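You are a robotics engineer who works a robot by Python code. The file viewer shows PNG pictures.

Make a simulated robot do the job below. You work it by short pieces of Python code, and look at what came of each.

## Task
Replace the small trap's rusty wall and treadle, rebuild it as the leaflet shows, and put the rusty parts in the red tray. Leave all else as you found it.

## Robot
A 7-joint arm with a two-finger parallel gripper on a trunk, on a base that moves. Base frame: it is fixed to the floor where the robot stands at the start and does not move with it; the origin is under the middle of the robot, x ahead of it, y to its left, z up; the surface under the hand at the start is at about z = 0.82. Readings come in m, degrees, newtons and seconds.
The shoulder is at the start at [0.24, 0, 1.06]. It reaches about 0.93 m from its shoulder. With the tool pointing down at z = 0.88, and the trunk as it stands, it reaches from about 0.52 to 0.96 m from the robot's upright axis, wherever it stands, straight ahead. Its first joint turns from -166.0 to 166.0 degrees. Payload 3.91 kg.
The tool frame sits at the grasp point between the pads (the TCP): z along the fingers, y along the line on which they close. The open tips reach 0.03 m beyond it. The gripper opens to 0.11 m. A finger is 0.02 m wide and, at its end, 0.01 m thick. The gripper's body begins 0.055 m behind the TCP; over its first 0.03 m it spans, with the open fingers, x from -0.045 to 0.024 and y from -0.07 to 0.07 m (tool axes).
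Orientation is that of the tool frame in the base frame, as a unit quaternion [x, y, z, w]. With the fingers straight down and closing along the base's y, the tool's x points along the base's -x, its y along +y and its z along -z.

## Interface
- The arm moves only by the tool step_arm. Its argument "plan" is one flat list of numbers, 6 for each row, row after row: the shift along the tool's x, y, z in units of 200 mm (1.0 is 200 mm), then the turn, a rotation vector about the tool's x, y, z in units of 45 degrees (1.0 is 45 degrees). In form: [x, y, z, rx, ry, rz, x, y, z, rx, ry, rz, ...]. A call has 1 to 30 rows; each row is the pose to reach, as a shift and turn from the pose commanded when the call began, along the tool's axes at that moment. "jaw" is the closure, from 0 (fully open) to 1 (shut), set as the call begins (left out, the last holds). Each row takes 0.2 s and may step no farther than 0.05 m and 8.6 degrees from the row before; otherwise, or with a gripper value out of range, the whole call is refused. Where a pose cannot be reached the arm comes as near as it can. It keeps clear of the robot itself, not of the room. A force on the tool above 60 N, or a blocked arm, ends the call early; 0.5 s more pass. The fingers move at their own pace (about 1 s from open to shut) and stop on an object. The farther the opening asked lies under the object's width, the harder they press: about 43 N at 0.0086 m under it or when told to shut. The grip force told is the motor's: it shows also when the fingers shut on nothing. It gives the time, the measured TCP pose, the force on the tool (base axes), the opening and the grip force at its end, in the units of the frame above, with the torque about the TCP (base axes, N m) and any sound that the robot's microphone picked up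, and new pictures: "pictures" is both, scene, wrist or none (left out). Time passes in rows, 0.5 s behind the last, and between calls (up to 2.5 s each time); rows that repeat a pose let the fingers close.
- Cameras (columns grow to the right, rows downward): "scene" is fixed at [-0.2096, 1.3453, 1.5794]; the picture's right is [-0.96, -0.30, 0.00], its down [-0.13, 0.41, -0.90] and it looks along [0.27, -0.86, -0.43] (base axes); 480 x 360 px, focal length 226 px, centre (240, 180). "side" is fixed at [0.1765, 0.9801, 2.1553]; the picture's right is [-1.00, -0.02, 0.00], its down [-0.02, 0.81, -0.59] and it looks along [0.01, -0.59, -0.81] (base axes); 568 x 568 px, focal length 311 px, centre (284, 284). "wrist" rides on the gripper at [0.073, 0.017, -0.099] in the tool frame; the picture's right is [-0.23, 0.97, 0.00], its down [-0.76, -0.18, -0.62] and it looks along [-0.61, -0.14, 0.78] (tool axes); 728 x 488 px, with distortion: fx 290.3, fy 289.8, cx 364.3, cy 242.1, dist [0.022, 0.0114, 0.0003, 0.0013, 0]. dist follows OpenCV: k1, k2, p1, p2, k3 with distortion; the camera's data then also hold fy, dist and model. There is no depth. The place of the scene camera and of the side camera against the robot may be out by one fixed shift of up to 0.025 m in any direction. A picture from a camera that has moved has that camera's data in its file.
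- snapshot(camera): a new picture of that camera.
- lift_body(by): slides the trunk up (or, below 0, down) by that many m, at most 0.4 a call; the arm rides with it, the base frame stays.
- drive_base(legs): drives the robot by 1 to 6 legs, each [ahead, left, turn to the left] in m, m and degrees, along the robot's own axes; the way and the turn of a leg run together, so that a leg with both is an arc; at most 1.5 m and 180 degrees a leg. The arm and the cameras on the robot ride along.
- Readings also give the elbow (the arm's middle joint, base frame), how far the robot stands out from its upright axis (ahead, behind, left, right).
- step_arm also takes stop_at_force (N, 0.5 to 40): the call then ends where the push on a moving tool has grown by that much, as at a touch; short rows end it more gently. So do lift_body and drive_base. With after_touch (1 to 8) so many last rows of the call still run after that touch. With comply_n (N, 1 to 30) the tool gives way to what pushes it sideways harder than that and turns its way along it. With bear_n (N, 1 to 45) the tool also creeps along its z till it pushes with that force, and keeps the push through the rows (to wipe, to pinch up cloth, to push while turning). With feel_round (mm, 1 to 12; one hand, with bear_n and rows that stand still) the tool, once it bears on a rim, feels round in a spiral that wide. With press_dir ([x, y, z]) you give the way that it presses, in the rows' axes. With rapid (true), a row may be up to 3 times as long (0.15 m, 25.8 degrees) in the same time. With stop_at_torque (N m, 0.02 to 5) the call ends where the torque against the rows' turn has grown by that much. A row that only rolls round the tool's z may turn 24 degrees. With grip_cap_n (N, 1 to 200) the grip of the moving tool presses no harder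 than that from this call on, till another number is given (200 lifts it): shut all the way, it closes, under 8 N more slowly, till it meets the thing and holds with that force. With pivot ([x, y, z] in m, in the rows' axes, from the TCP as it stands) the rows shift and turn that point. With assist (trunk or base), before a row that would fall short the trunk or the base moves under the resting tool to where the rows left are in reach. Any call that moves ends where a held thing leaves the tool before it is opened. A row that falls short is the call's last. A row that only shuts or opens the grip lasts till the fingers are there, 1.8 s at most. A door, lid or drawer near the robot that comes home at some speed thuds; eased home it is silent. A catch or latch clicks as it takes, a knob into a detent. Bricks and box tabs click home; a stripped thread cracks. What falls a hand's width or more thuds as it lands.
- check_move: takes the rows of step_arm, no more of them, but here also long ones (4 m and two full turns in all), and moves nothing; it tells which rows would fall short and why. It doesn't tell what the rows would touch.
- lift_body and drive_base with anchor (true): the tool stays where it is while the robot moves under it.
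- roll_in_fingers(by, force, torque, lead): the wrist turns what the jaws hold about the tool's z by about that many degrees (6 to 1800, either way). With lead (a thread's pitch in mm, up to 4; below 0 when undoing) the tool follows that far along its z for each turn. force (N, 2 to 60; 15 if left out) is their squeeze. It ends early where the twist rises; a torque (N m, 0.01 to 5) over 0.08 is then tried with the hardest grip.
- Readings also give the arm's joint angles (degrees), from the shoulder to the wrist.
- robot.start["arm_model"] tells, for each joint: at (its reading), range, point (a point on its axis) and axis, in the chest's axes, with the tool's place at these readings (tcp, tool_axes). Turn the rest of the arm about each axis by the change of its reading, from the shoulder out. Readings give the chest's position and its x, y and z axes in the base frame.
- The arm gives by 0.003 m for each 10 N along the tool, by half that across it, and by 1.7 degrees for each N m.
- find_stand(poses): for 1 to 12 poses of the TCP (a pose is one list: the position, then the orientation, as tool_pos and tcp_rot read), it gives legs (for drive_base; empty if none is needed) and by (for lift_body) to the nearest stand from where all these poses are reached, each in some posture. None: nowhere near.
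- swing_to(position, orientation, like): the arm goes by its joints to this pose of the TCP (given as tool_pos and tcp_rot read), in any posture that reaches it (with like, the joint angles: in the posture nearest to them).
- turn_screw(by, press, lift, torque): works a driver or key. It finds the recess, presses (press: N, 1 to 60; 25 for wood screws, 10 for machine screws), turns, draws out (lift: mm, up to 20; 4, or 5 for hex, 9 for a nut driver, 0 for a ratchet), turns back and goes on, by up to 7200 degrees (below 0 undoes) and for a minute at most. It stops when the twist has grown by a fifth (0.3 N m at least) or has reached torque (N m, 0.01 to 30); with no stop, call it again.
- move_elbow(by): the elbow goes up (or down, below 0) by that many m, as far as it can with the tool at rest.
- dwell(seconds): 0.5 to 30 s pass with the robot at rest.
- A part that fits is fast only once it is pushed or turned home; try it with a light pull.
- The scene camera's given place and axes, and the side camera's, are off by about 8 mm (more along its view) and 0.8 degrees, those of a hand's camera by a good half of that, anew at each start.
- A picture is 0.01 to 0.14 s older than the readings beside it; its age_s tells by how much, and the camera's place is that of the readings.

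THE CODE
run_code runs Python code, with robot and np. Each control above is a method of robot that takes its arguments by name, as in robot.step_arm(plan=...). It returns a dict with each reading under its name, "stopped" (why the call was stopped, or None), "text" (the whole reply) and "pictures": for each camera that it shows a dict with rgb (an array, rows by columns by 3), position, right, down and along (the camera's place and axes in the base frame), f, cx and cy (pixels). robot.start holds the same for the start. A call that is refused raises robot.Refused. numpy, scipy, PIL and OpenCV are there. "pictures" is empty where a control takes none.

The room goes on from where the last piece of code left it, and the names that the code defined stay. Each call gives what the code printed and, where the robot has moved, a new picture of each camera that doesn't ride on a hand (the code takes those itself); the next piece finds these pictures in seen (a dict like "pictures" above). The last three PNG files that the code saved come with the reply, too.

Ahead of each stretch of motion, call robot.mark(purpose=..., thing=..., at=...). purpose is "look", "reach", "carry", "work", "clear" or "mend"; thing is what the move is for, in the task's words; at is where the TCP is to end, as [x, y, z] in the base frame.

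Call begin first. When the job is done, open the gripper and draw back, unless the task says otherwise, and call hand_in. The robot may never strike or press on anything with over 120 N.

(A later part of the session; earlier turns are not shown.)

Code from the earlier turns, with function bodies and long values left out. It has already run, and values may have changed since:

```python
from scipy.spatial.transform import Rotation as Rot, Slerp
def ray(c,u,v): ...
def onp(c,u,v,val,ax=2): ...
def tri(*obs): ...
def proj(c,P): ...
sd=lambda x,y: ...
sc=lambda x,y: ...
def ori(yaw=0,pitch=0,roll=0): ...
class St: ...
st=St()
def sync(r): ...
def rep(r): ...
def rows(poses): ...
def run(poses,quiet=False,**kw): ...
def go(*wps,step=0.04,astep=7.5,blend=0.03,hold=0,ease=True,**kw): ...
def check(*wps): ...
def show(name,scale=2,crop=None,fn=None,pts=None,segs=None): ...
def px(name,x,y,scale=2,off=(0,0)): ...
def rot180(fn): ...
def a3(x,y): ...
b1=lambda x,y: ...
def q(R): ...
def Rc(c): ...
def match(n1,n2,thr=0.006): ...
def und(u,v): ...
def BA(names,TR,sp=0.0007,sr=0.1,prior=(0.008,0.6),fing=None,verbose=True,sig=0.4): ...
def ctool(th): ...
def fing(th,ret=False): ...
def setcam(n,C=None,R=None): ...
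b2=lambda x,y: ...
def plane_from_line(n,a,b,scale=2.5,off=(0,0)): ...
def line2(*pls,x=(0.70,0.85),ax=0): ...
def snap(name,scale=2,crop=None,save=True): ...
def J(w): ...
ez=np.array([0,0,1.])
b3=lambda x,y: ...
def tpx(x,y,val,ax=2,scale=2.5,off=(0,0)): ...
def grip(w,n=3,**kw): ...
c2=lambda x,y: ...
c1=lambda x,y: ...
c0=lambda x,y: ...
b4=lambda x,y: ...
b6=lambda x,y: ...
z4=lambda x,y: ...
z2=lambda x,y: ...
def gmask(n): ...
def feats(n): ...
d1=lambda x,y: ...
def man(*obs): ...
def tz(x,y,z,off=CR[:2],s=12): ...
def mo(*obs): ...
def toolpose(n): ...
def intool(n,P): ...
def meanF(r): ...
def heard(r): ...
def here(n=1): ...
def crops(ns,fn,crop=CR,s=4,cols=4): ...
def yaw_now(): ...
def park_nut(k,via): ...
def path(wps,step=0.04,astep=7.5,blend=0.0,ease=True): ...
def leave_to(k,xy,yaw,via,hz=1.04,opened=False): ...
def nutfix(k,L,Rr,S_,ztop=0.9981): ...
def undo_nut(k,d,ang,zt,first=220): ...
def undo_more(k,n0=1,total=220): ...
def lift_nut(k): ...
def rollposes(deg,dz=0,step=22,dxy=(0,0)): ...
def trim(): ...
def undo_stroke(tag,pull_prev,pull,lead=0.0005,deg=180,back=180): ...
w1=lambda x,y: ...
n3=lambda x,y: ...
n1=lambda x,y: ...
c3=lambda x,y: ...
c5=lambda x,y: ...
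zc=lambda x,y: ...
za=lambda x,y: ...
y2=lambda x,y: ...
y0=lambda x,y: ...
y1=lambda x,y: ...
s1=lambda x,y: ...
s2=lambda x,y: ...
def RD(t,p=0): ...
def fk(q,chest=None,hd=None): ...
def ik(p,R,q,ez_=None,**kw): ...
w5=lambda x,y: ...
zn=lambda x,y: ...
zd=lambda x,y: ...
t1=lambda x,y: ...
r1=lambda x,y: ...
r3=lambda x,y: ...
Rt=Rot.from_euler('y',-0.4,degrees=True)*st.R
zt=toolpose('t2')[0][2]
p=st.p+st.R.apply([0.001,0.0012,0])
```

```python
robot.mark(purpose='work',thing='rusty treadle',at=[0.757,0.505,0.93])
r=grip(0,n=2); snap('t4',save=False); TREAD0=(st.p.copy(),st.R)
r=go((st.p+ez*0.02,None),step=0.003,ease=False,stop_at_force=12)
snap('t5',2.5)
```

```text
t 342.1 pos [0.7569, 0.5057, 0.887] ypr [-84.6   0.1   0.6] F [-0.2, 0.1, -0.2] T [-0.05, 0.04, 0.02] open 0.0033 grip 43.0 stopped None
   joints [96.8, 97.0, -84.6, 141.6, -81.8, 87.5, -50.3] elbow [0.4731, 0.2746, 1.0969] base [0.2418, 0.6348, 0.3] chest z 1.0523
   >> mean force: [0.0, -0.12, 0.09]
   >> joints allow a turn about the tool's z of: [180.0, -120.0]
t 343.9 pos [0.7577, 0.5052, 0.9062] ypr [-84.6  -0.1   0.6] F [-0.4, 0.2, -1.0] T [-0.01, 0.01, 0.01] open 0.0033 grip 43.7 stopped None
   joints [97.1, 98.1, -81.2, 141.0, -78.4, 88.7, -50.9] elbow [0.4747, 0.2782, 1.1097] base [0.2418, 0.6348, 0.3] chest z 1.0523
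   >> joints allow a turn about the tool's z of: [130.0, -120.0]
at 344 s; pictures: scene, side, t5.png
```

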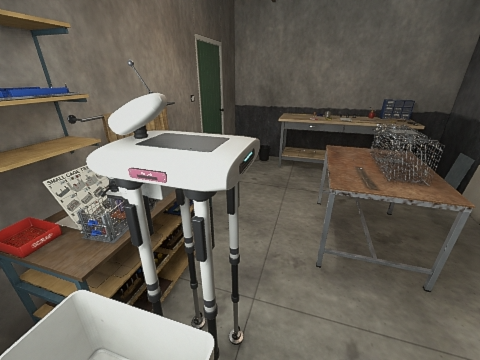

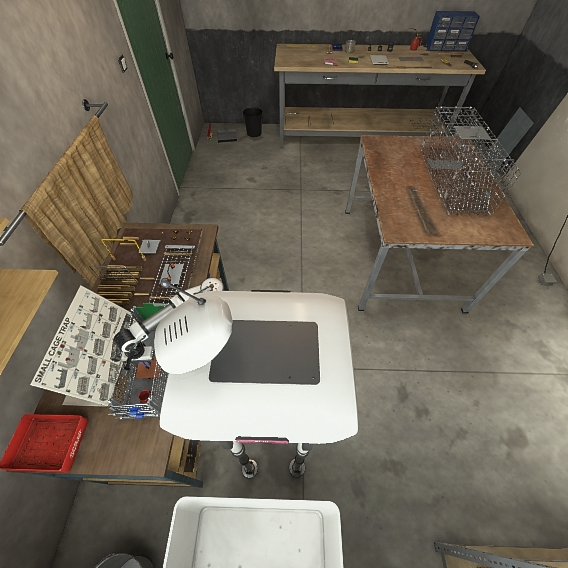

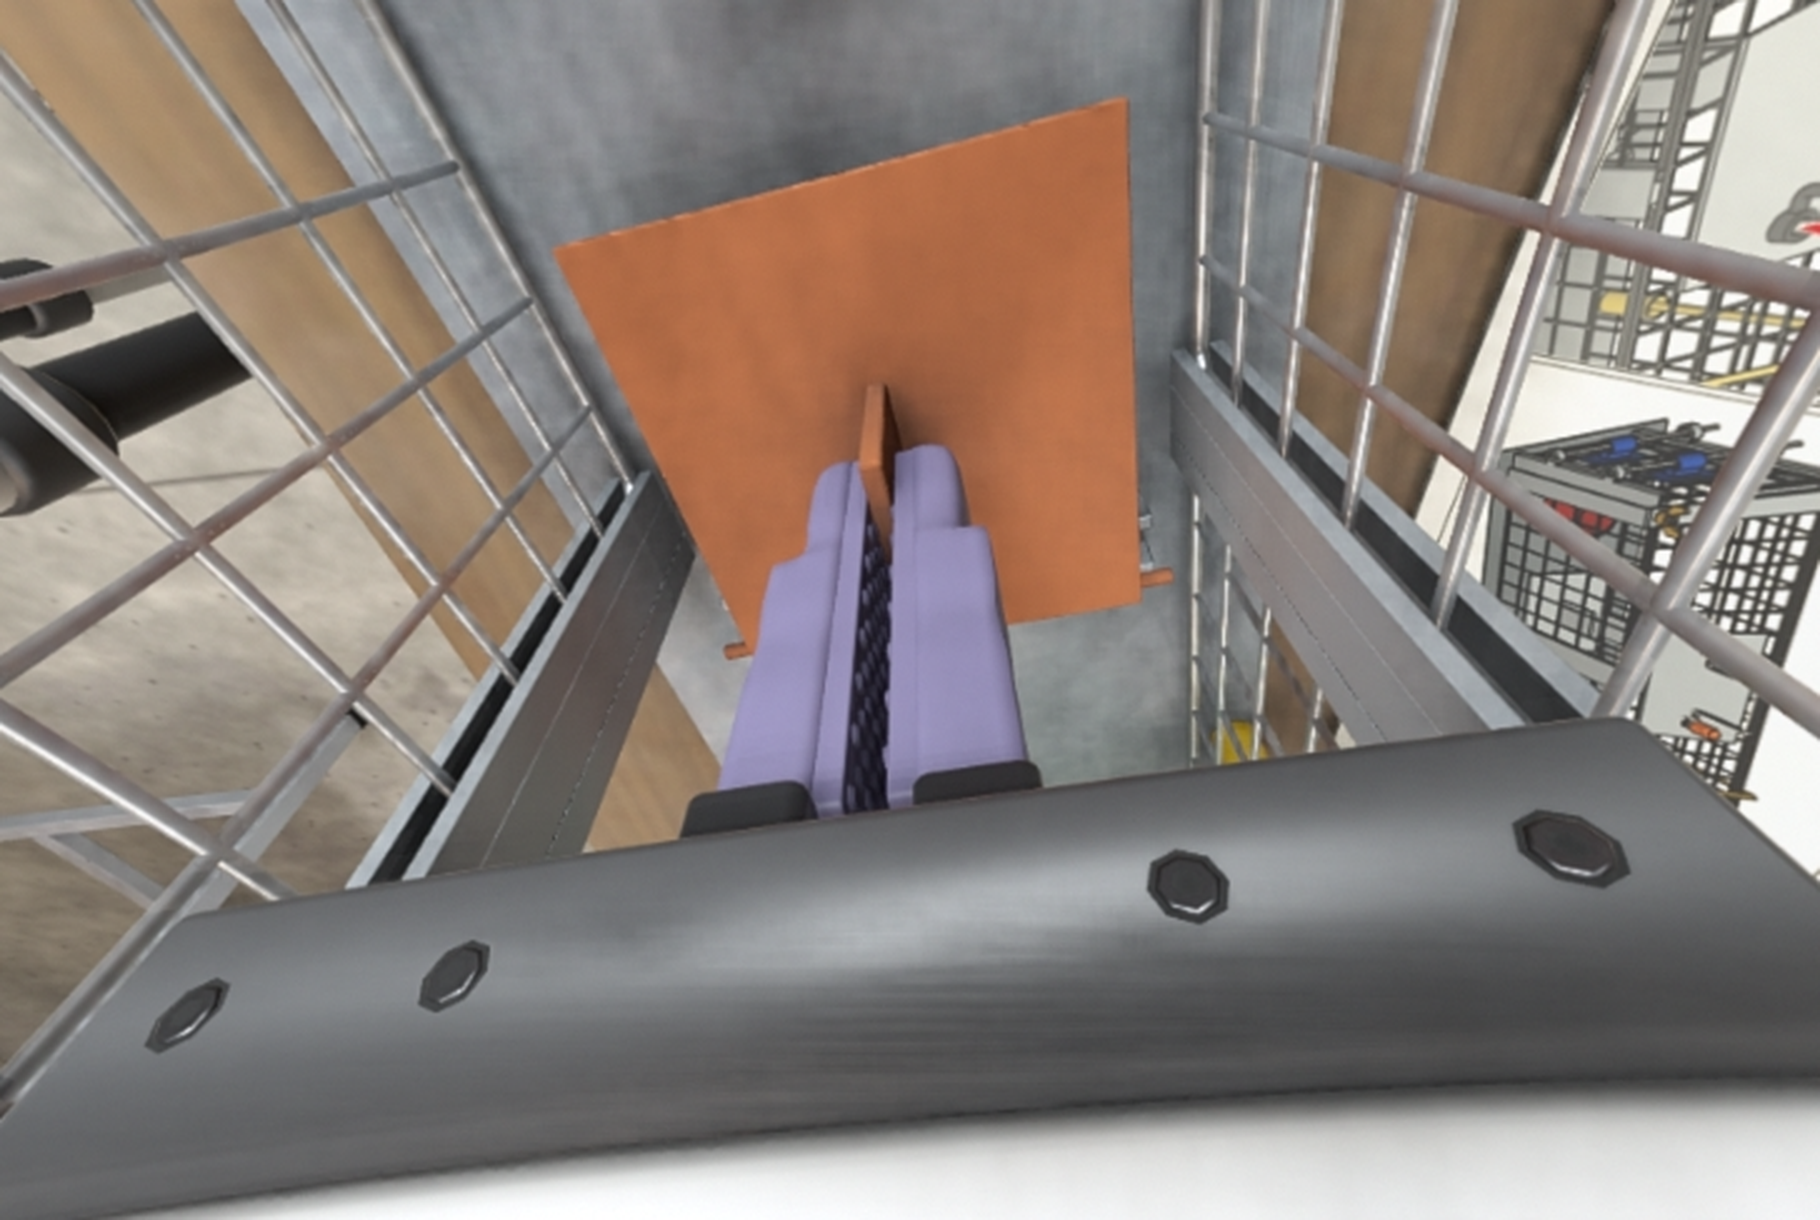

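```python
robot.mark(purpose='carry',thing='rusty treadle',at=[1.025,0.81,0.878])
def RP(y,p): return Rot.from_euler('y',-p,degrees=True)*ori(y)
wps=[([st.p[0],st.p[1],1.085],None),([0.86,0.74,1.07],RP(-88,6)),([1.0,0.81,0.975],RP(-90,10)),([1.025,0.81,0.94],RP(-90,6)),([1.025,0.81,0.89],RP(-90,0))]
ps=path(wps,0.032,7,0.035); print(len(ps)); check(*ps[:30])
PC=np.array([[x,y,0.051] for x in (-.056,.05) for y in (-.056,.056)])
for p,R in ps: 
    c=p+R.apply(PC); print(p,'lo',c.min(0),'hi',c.max(0)[:2],'wr',(p-R.apply([0,0,0.205]))[[0,2]])
```

```text
23
every row is in reach
[0.7582 0.5043 0.9239] lo [0.6977 0.4428 0.8725] hi [0.82   0.5599] wr [0.7568 1.1289]
[0.7582 0.5043 0.9558] lo [0.6977 0.4428 0.9044] hi [0.82   0.5599] wr [0.7568 1.1608]
[0.7582 0.5043 0.9876] lo [0.6977 0.4428 0.9362] hi [0.82   0.5599] wr [0.7568 1.1926]
[0.7582 0.5043 1.0195] lo [0.6977 0.4428 0.9681] hi [0.82   0.5599] wr [0.7568 1.2245]
[0.7582 0.5044 1.0513] lo [0.6977 0.4428 0.9999] hi [0.82   0.5599] wr [0.7568 1.2563]
[0.7633 0.5162 1.0789] lo [0.703  0.4548 1.0273] hi [0.8252 0.5716] wr [0.7613 1.2839]
[0.7757 0.5448 1.0824] lo [0.7165 0.4839 1.03  ] hi [0.8378 0.5998] wr [0.7708 1.2874]
[0.7883 0.574  1.0806] lo [0.7302 0.5136 1.0275] hi [0.8505 0.6285] wr [0.7809 1.2854]
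[0.8009 0.6032 1.0787] lo [0.7438 0.5432 1.0249] hi [0.8633 0.6573] wr [0.7911 1.2835]
[0.8135 0.6324 1.0769] lo [0.7575 0.5728 1.0224] hi [0.8761 0.686 ] wr [0.8012 1.2815]
[0.8261 0.6616 1.075 ] lo [0.7711 0.6025 1.0199] hi [0.8888 0.7148] wr [0.8113 1.2795]
[0.8387 0.6908 1.0731] lo [0.7848 0.6321 1.0174] hi [0.9015 0.7435] wr [0.8215 1.2774]
[0.852  0.7196 1.0707] lo [0.7992 0.6614 1.0143] hi [0.9148 0.7719] wr [0.8322 1.2747]
[0.8712 0.7431 1.0617] lo [0.8195 0.6853 1.0047] hi [0.9342 0.7949] wr [0.8487 1.2655]
[0.8949 0.7575 1.0463] lo [0.8443 0.7    0.9887] hi [0.9582 0.8089] wr [0.8699 1.2498]
[0.9193 0.7696 1.0298] lo [0.8696 0.7125 0.9716] hi [0.9827 0.8208] wr [0.8918 1.2329]
[0.9436 0.7818 1.0133] lo [0.895  0.725  0.9545] hi [1.0072 0.8326] wr [0.9137 1.2161]
[0.968  0.794  0.9967] lo [0.9203 0.7376 0.9375] hi [1.0318 0.8444] wr [0.9356 1.1992]
[0.992 0.805 0.979] lo [0.9455 0.749  0.9192] hi [1.056  0.8551] wr [0.957 1.181]
[1.0134 0.81   0.9562] lo [0.9649 0.754  0.8981] hi [1.0758 0.86  ] wr [0.9854 1.1593]
[1.0243 0.81   0.9266] lo [0.9724 0.754  0.8714] hi [1.0841 0.86  ] wr [1.0084 1.131 ]
[1.025  0.81   0.9011] lo [0.9702 0.754  0.8489] hi [1.0822 0.86  ] wr [1.0202 1.1061]
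[1.025 0.81  0.89 ] lo [0.969 0.754 0.839] hi [1.081 0.86 ] wr [1.025 1.095]
at 344 s; pictures: scene, side
```

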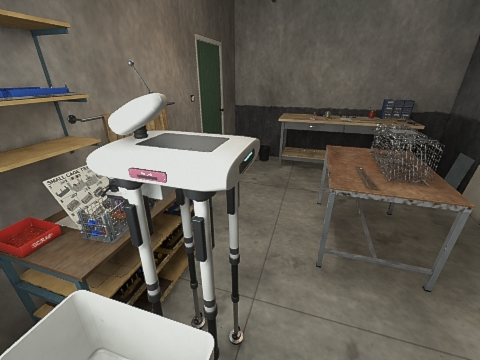

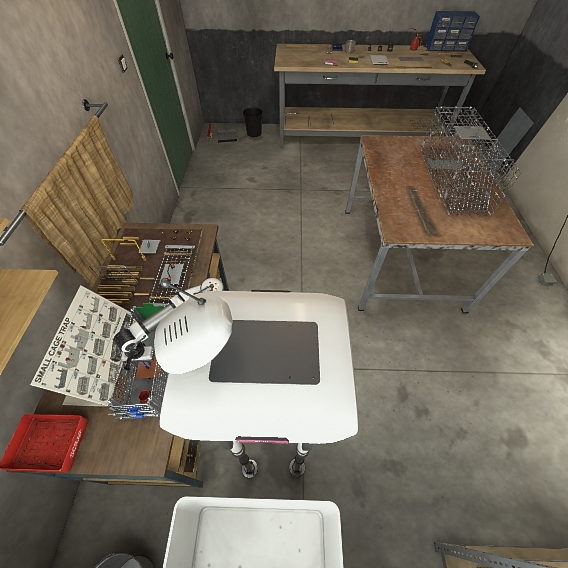

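```python
p0,R0_=st.p.copy(),st.R
pre=[(p0+ez*d,R0_) for d in (0.006,0.016,0.03)]
ps2=pre+[x for x in ps if x[0][2]>p0[2]+0.04 or x[0][1]>0.6]
r=run(ps2,quiet=True)
r=go((st.p-ez*0.02,None),step=0.003,ease=False,stop_at_force=3)
snap('t6',2)
```

```text
END OFF by 0.0109
t 350.8 pos [1.0268, 0.8114, 0.8807] ypr [-90.3   0.1  -0.2] F [0.3, -0.1, -0.5] T [-0.01, 0.03, 0.0] open 0.0033 grip 42.9 stopped stopped in row 5: the force on the tool changed by as much as was asked; the commanded pose now lies on the row's line, as far along as the tool got
   joints [25.4, 96.9, -92.8, 86.4, -82.8, 87.7, -28.8] elbow [0.8212, 0.5136, 1.0965] base [0.2418, 0.6348, 0.3] chest z 1.0552
   >> joints allow a turn about the tool's z of: [200.0, -140.0]
   >> stopped in row 5: the force on the tool changed by as much as was asked; the commanded pose now lies on the row's line, as far along as the tool got
at 351 s; pictures: scene, side, t6.png
```

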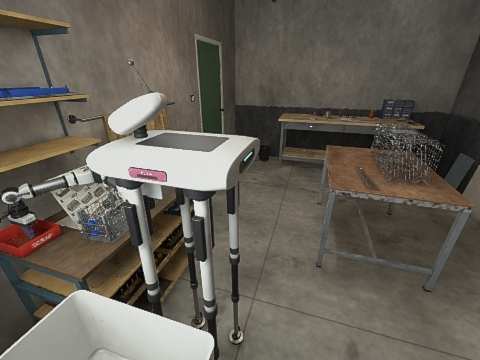

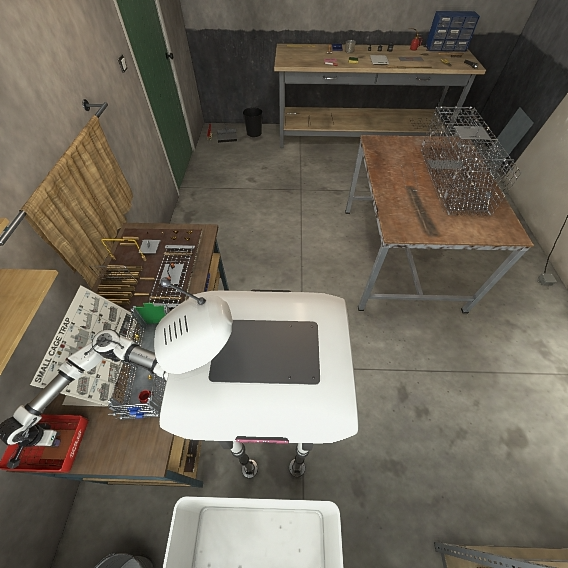

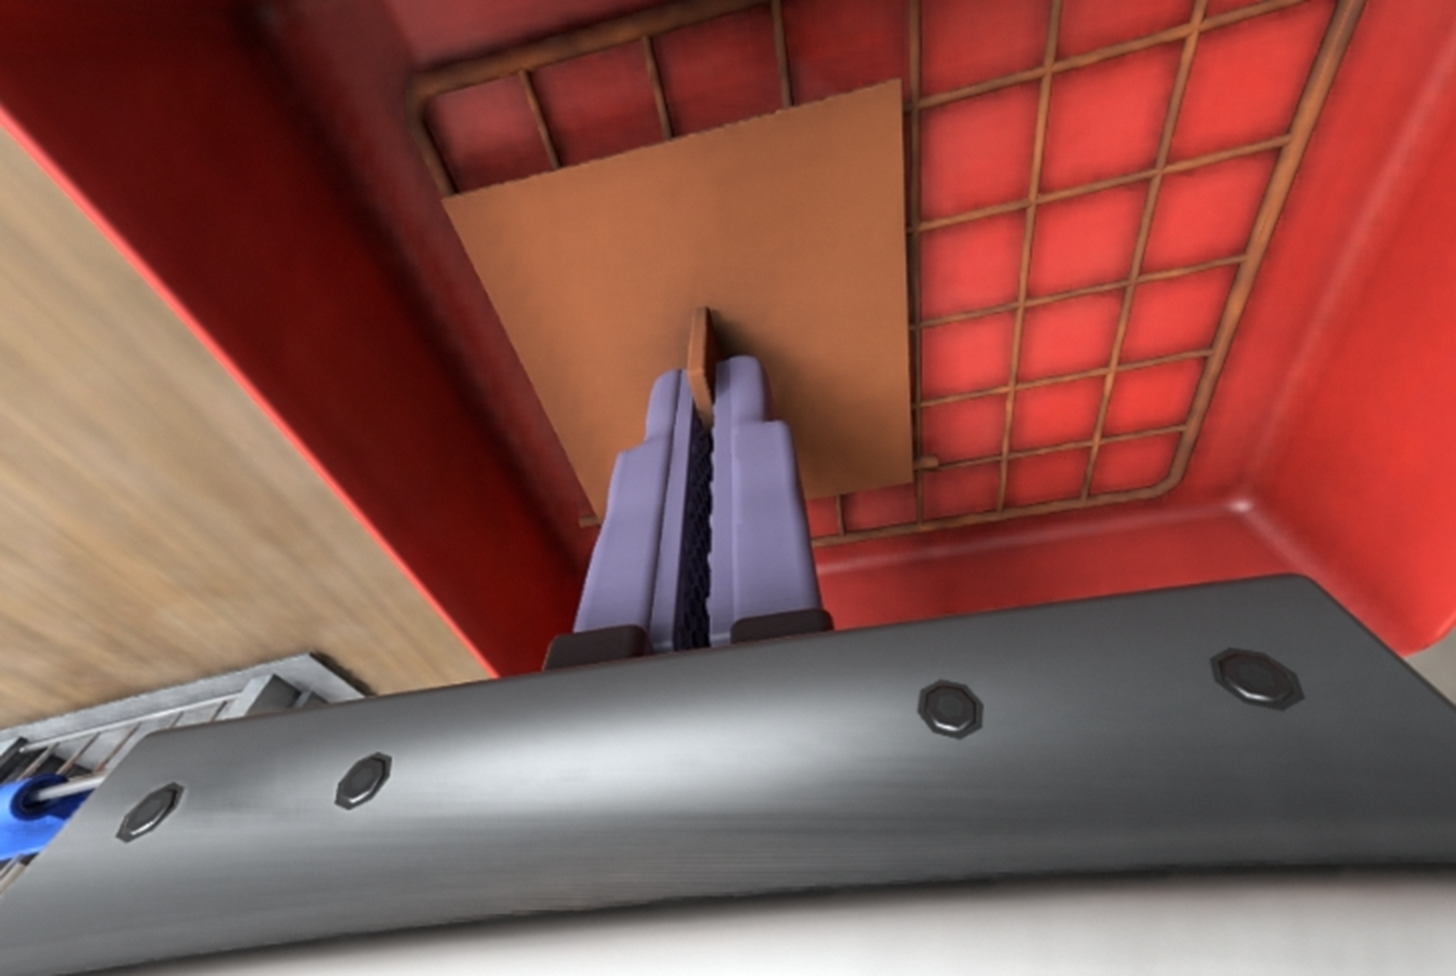

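```python
robot.mark(purpose='clear',thing='rusty treadle',at=[0.80,0.55,1.07])
grip(0.03,n=1,quiet=True)
r=go((st.p+[-0.003,0,0.05],RP(-90,5)),([0.97,0.80,0.99],RP(-90,8)),([0.85,0.72,1.065],RP(-90,3)),([0.785,0.535,1.065],ori(-90)),blend=0.04,step=0.042)
snap('t7',2.5)
```

```text
t 354.6 pos [0.7831, 0.5333, 1.062] ypr [-90.   -0.2   0.3] F [-0.7, -0.2, -0.6] T [-0.01, 0.01, 0.01] open 0.03 grip 0.0 stopped None
   joints [88.3, 107.0, -59.9, 127.7, -57.8, 101.2, -42.6] elbow [0.5236, 0.2973, 1.1765] base [0.2418, 0.6348, 0.3] chest z 1.0546
   >> joints allow a turn about the tool's z of: [20.0, -130.0]
at 355 s; pictures: scene, side, t7.png
```

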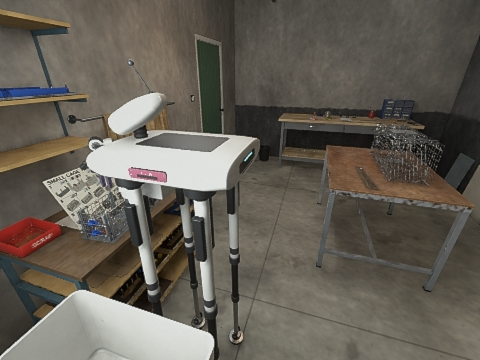

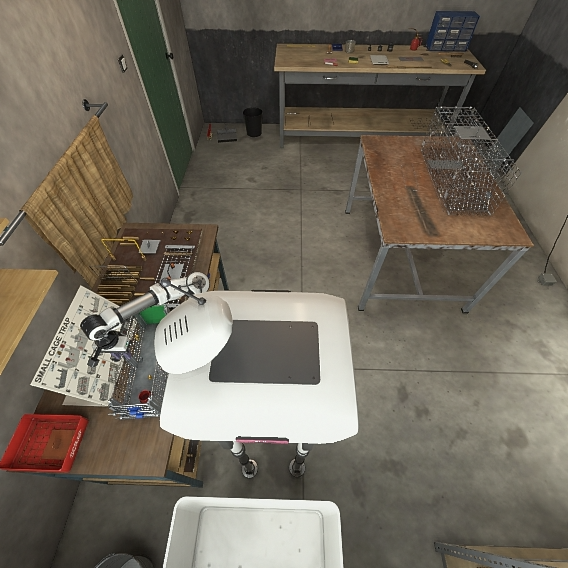

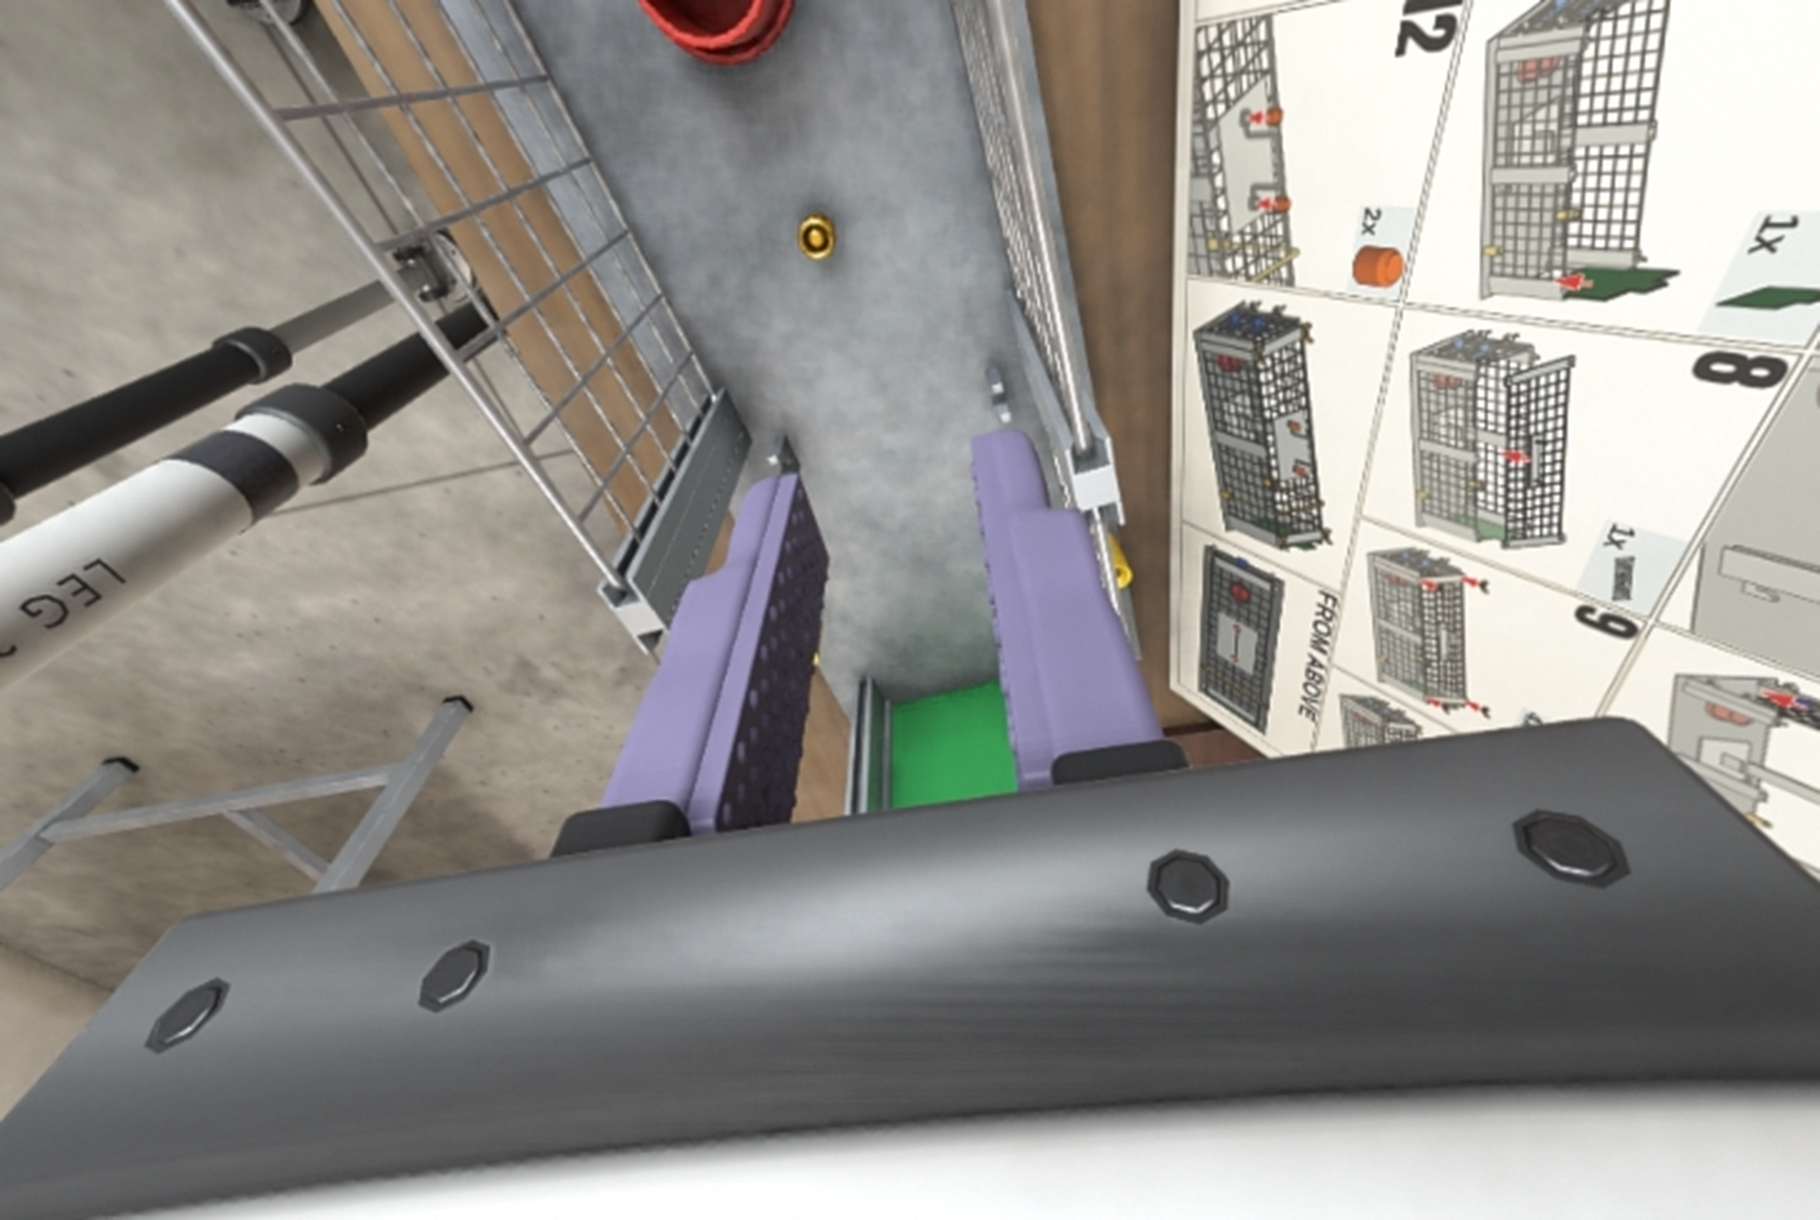

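```python
robot.mark(purpose='reach',thing='new treadle',at=[0.961,-0.211,0.89])
r=robot.drive_base(legs=[[-0.029,-0.52,-0.3]]); sync(r); rep(r)
RT=ori(-89.6,-10)
G=np.array([0.9607,-0.2043-0.004,0.8665])   # pad centre on the tab
TP=G-RT.apply([0,0,0.024]); print(TP)
r=go(([0.90,-0.19,1.05],ori(-89.6,-8)),(TP+[0,-0.012,0.075],RT),blend=0.04,jaw=J(0.024))
snap('v1',2.5)
```

```text
t 359.2 pos [0.7576, 0.0136, 1.063] ypr [-90.   -0.    0.3] F [-0.4, 0.3, 0.2] T [-0.01, -0.02, 0.02] open 0.03 grip 0.0 stopped None
   joints [88.1, 107.0, -59.9, 127.6, -57.8, 101.2, -42.5] elbow [0.4952, -0.2267, 1.1782] base [0.2172, 0.1078, 0.4] chest z 1.0544
[ 0.9607 -0.2125  0.8901]
t 361.8 pos [0.9594, -0.2267, 0.9629] ypr [-89.3 -10.1   0.1] F [0.4, -0.6, -0.8] T [-0.03, 0.01, 0.02] open 0.0242 grip 0.1 stopped None
   joints [70.9, 98.1, -84.1, 67.7, -74.4, 98.7, -91.4] elbow [0.605, -0.214, 1.1066] base [0.2172, 0.1075, 0.4] chest z 1.0545
   >> joints allow a turn about the tool's z of: [280.0, -80.0]
at 362 s; pictures: scene, side, v1.png
```

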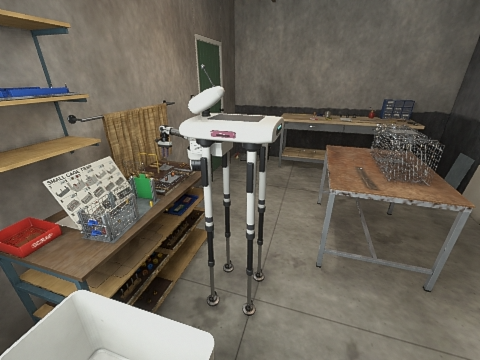

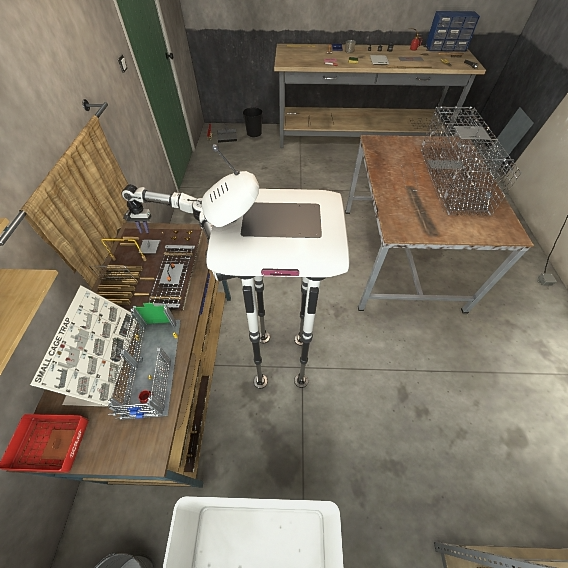

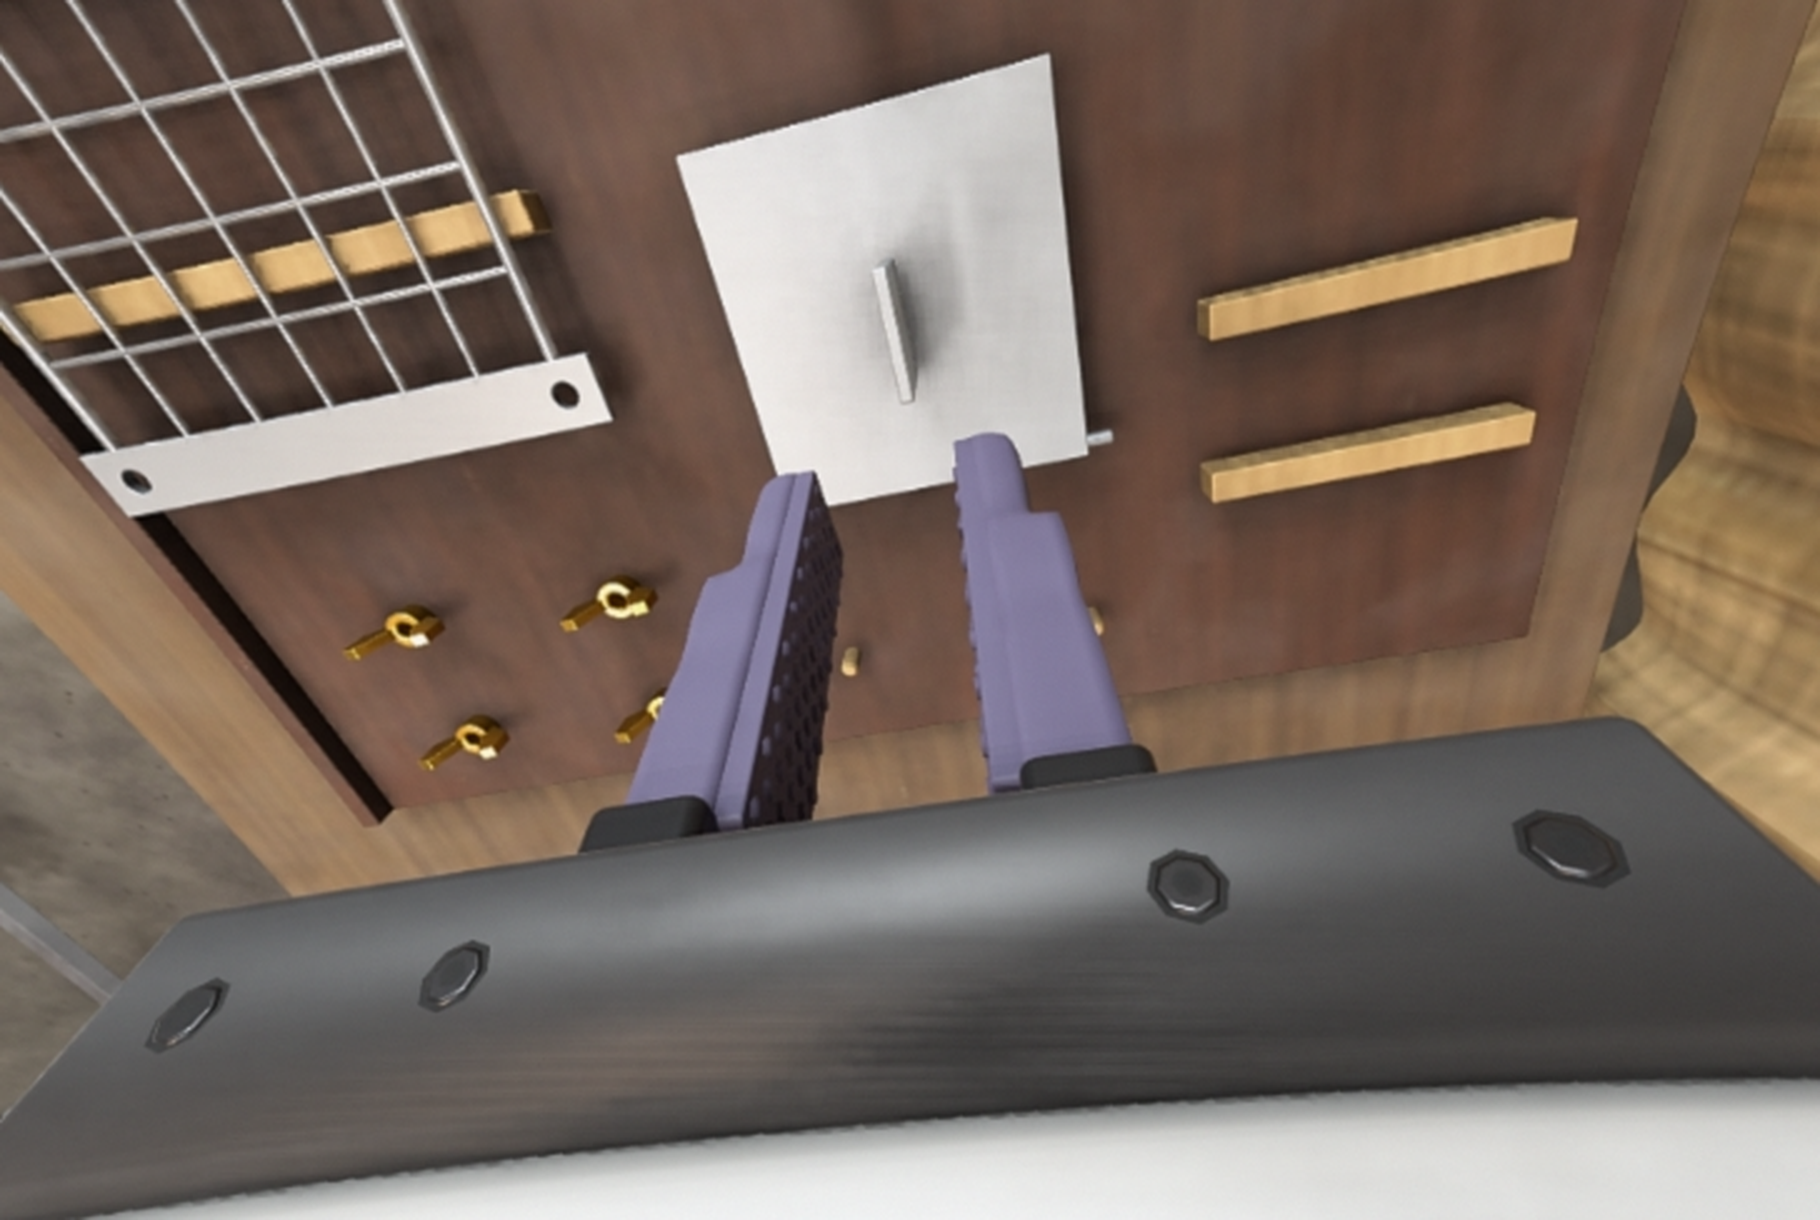

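```python
v1=lambda x,y:px('v1',x,y,2.5)
A_,B_=onp(*v1(880,268),0.8715),onp(*v1(906,401),0.8715); print(A_,B_,toolpose('v1')[0],st.p)
print([onp(*v1(*a),0.8425) for a in [(677,156),(1050,54),(1087,455)]],onp(*v1(1112,436),0.840))
tc=(A_+B_)/2
off=st.p-toolpose('v1')[0]
G=tc+[0,-0.004,-0.005]; TP=G-RT.apply([0,0,0.024])+off; print(TP)
go((TP-RT.apply([0,0,0.035]),RT),step=0.02,quiet=True)
r=go((TP,RT),step=0.005,ease=False,stop_at_force=3)
snap('v2',2.5)
```

```text
[ 0.9612 -0.1862  0.8715] [ 0.9608 -0.2182  0.8715] [ 0.9606 -0.2263  0.964 ] [ 0.9607 -0.2245  0.9651]
[array([ 0.9129, -0.1517,  0.8425]), array([ 1.0094, -0.151 ,  0.8425]), array([ 1.0098, -0.2519,  0.8425])] [ 1.0182 -0.2482  0.84  ]
[ 0.9611 -0.2085  0.8913]
t 364.8 pos [0.9594, -0.2118, 0.8905] ypr [-89.3 -10.1   0.1] F [-0.5, 0.5, 0.0] T [-0.02, -0.03, -0.03] open 0.0242 grip 0.2 stopped None
   joints [72.3, 92.6, -87.7, 73.5, -78.1, 92.6, -88.7] elbow [0.5992, -0.2188, 1.0737] base [0.2172, 0.1075, 0.4] chest z 1.0545
   >> joints allow a turn about the tool's z of: [280.0, -80.0]
at 365 s; pictures: scene, side, v2.png
```

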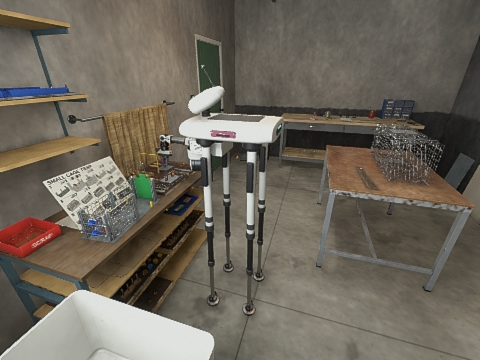

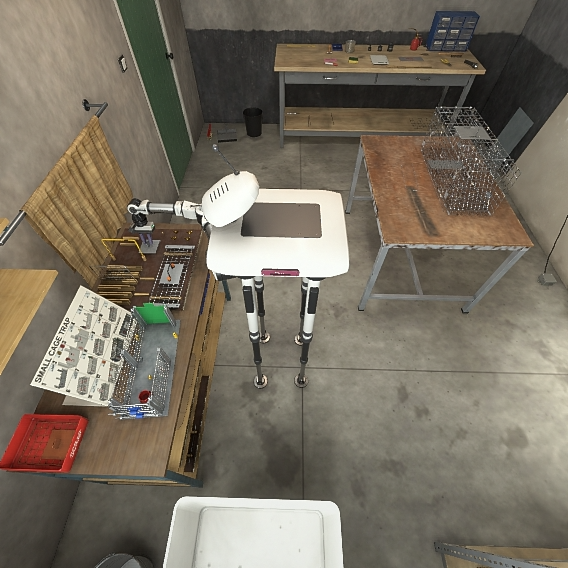

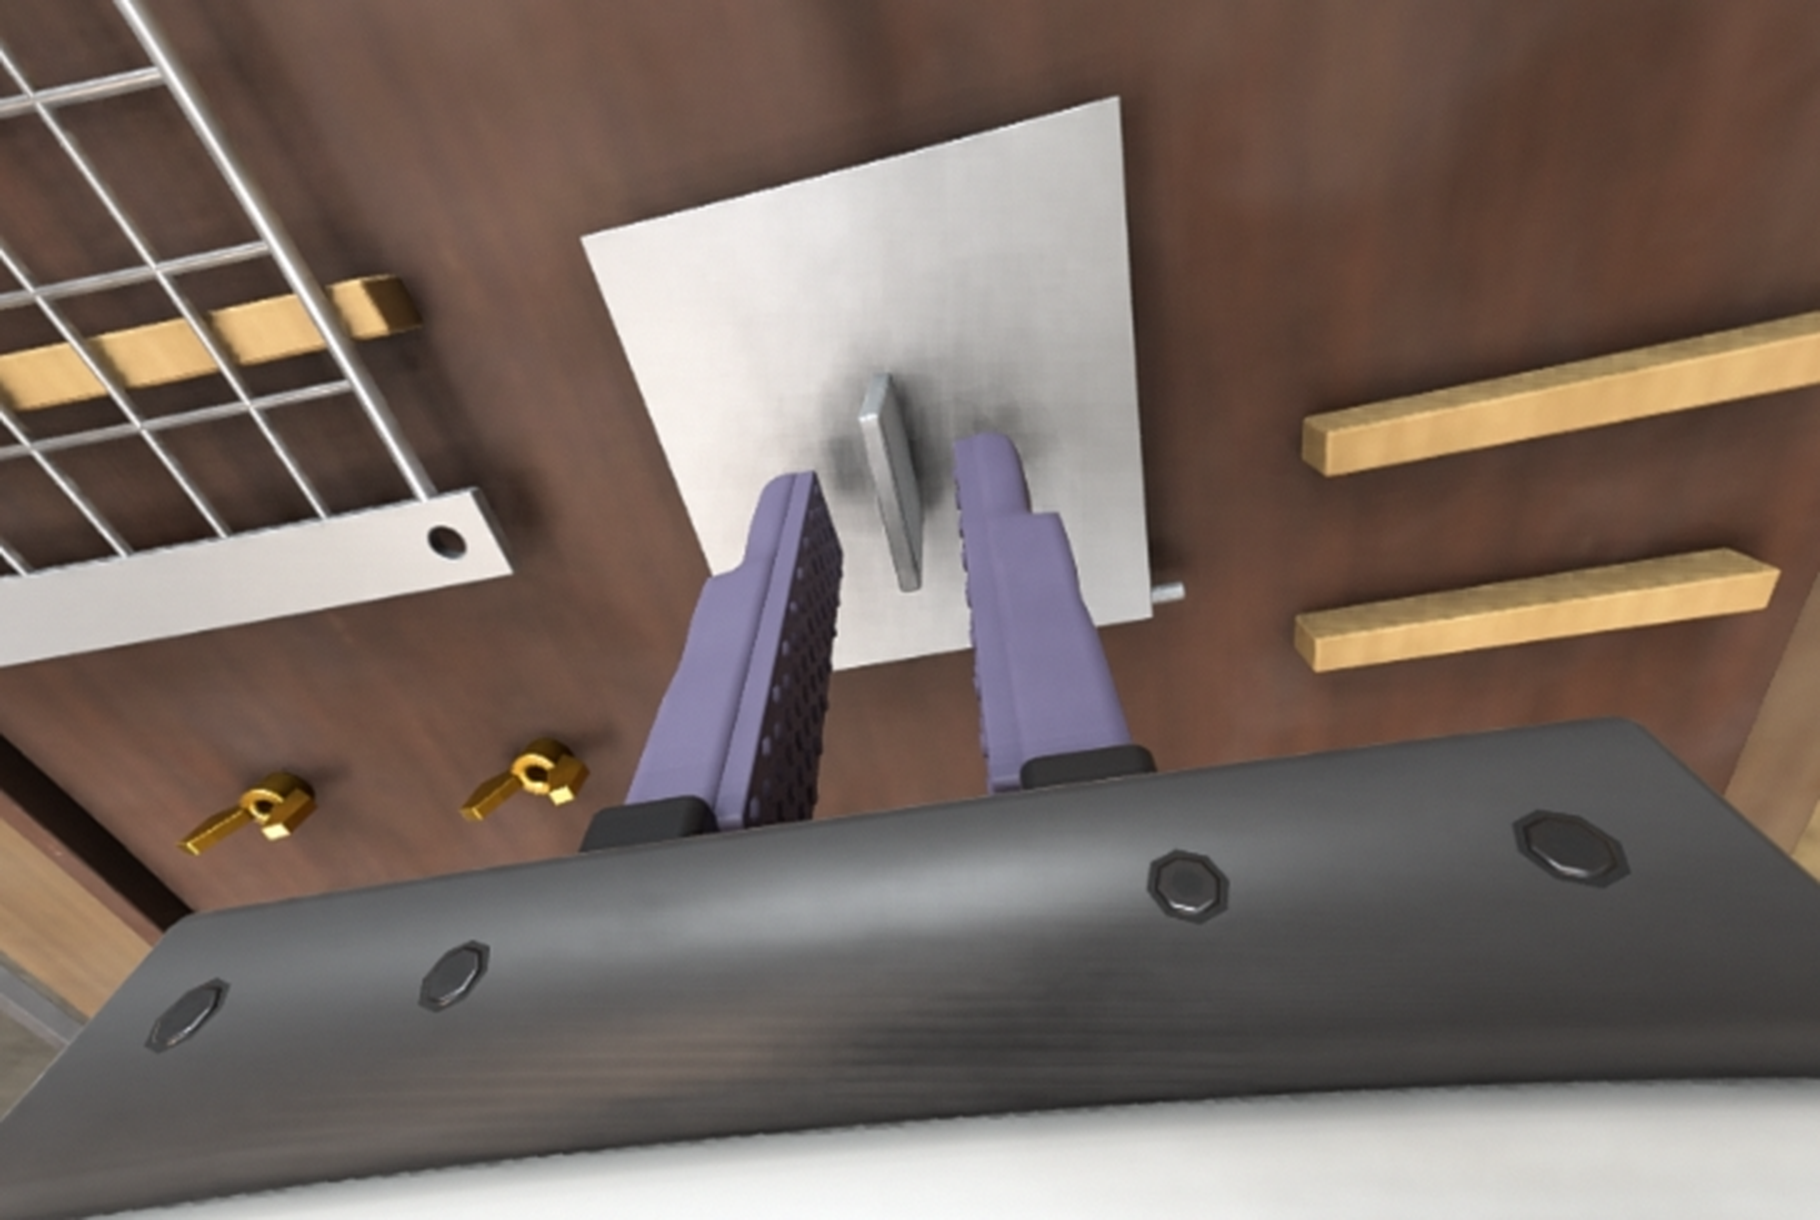

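```python
robot.mark(purpose='carry',thing='new treadle',at=[0.757,0.495,0.89])
r=grip(0,n=2); snap('v3',save=False)
r=go((st.p+[0,-0.003,0.02],None),step=0.005,ease=False,stop_at_force=8)
snap('v4',4,(200,20,500,280)); show('t4',4,(200,20,500,280))
```

```text
t 365.8 pos [0.9594, -0.2117, 0.8906] ypr [-89.3 -10.1   0.1] F [-1.0, 0.3, 0.8] T [0.01, 0.09, -0.02] open 0.0028 grip 43.2 stopped None
   joints [72.2, 92.6, -87.7, 73.4, -78.0, 92.7, -88.7] elbow [0.5992, -0.2188, 1.0737] base [0.2172, 0.1075, 0.4] chest z 1.0545
   >> mean force: [0.19, -0.12, 0.13]
   >> joints allow a turn about the tool's z of: [280.0, -80.0]
t 367.2 pos [0.9599, -0.2123, 0.9106] ypr [-89.3 -10.1   0.1] F [0.8, -0.5, -1.2] T [-0.01, 0.03, -0.05] open 0.0028 grip 43.1 stopped None
   joints [72.1, 94.1, -86.6, 72.6, -76.9, 94.2, -89.0] elbow [0.5986, -0.2221, 1.084] base [0.2172, 0.1075, 0.4] chest z 1.0544
   >> joints allow a turn about the tool's z of: [280.0, -80.0]
at 367 s; pictures: scene, side, v4.png, t4.png
```

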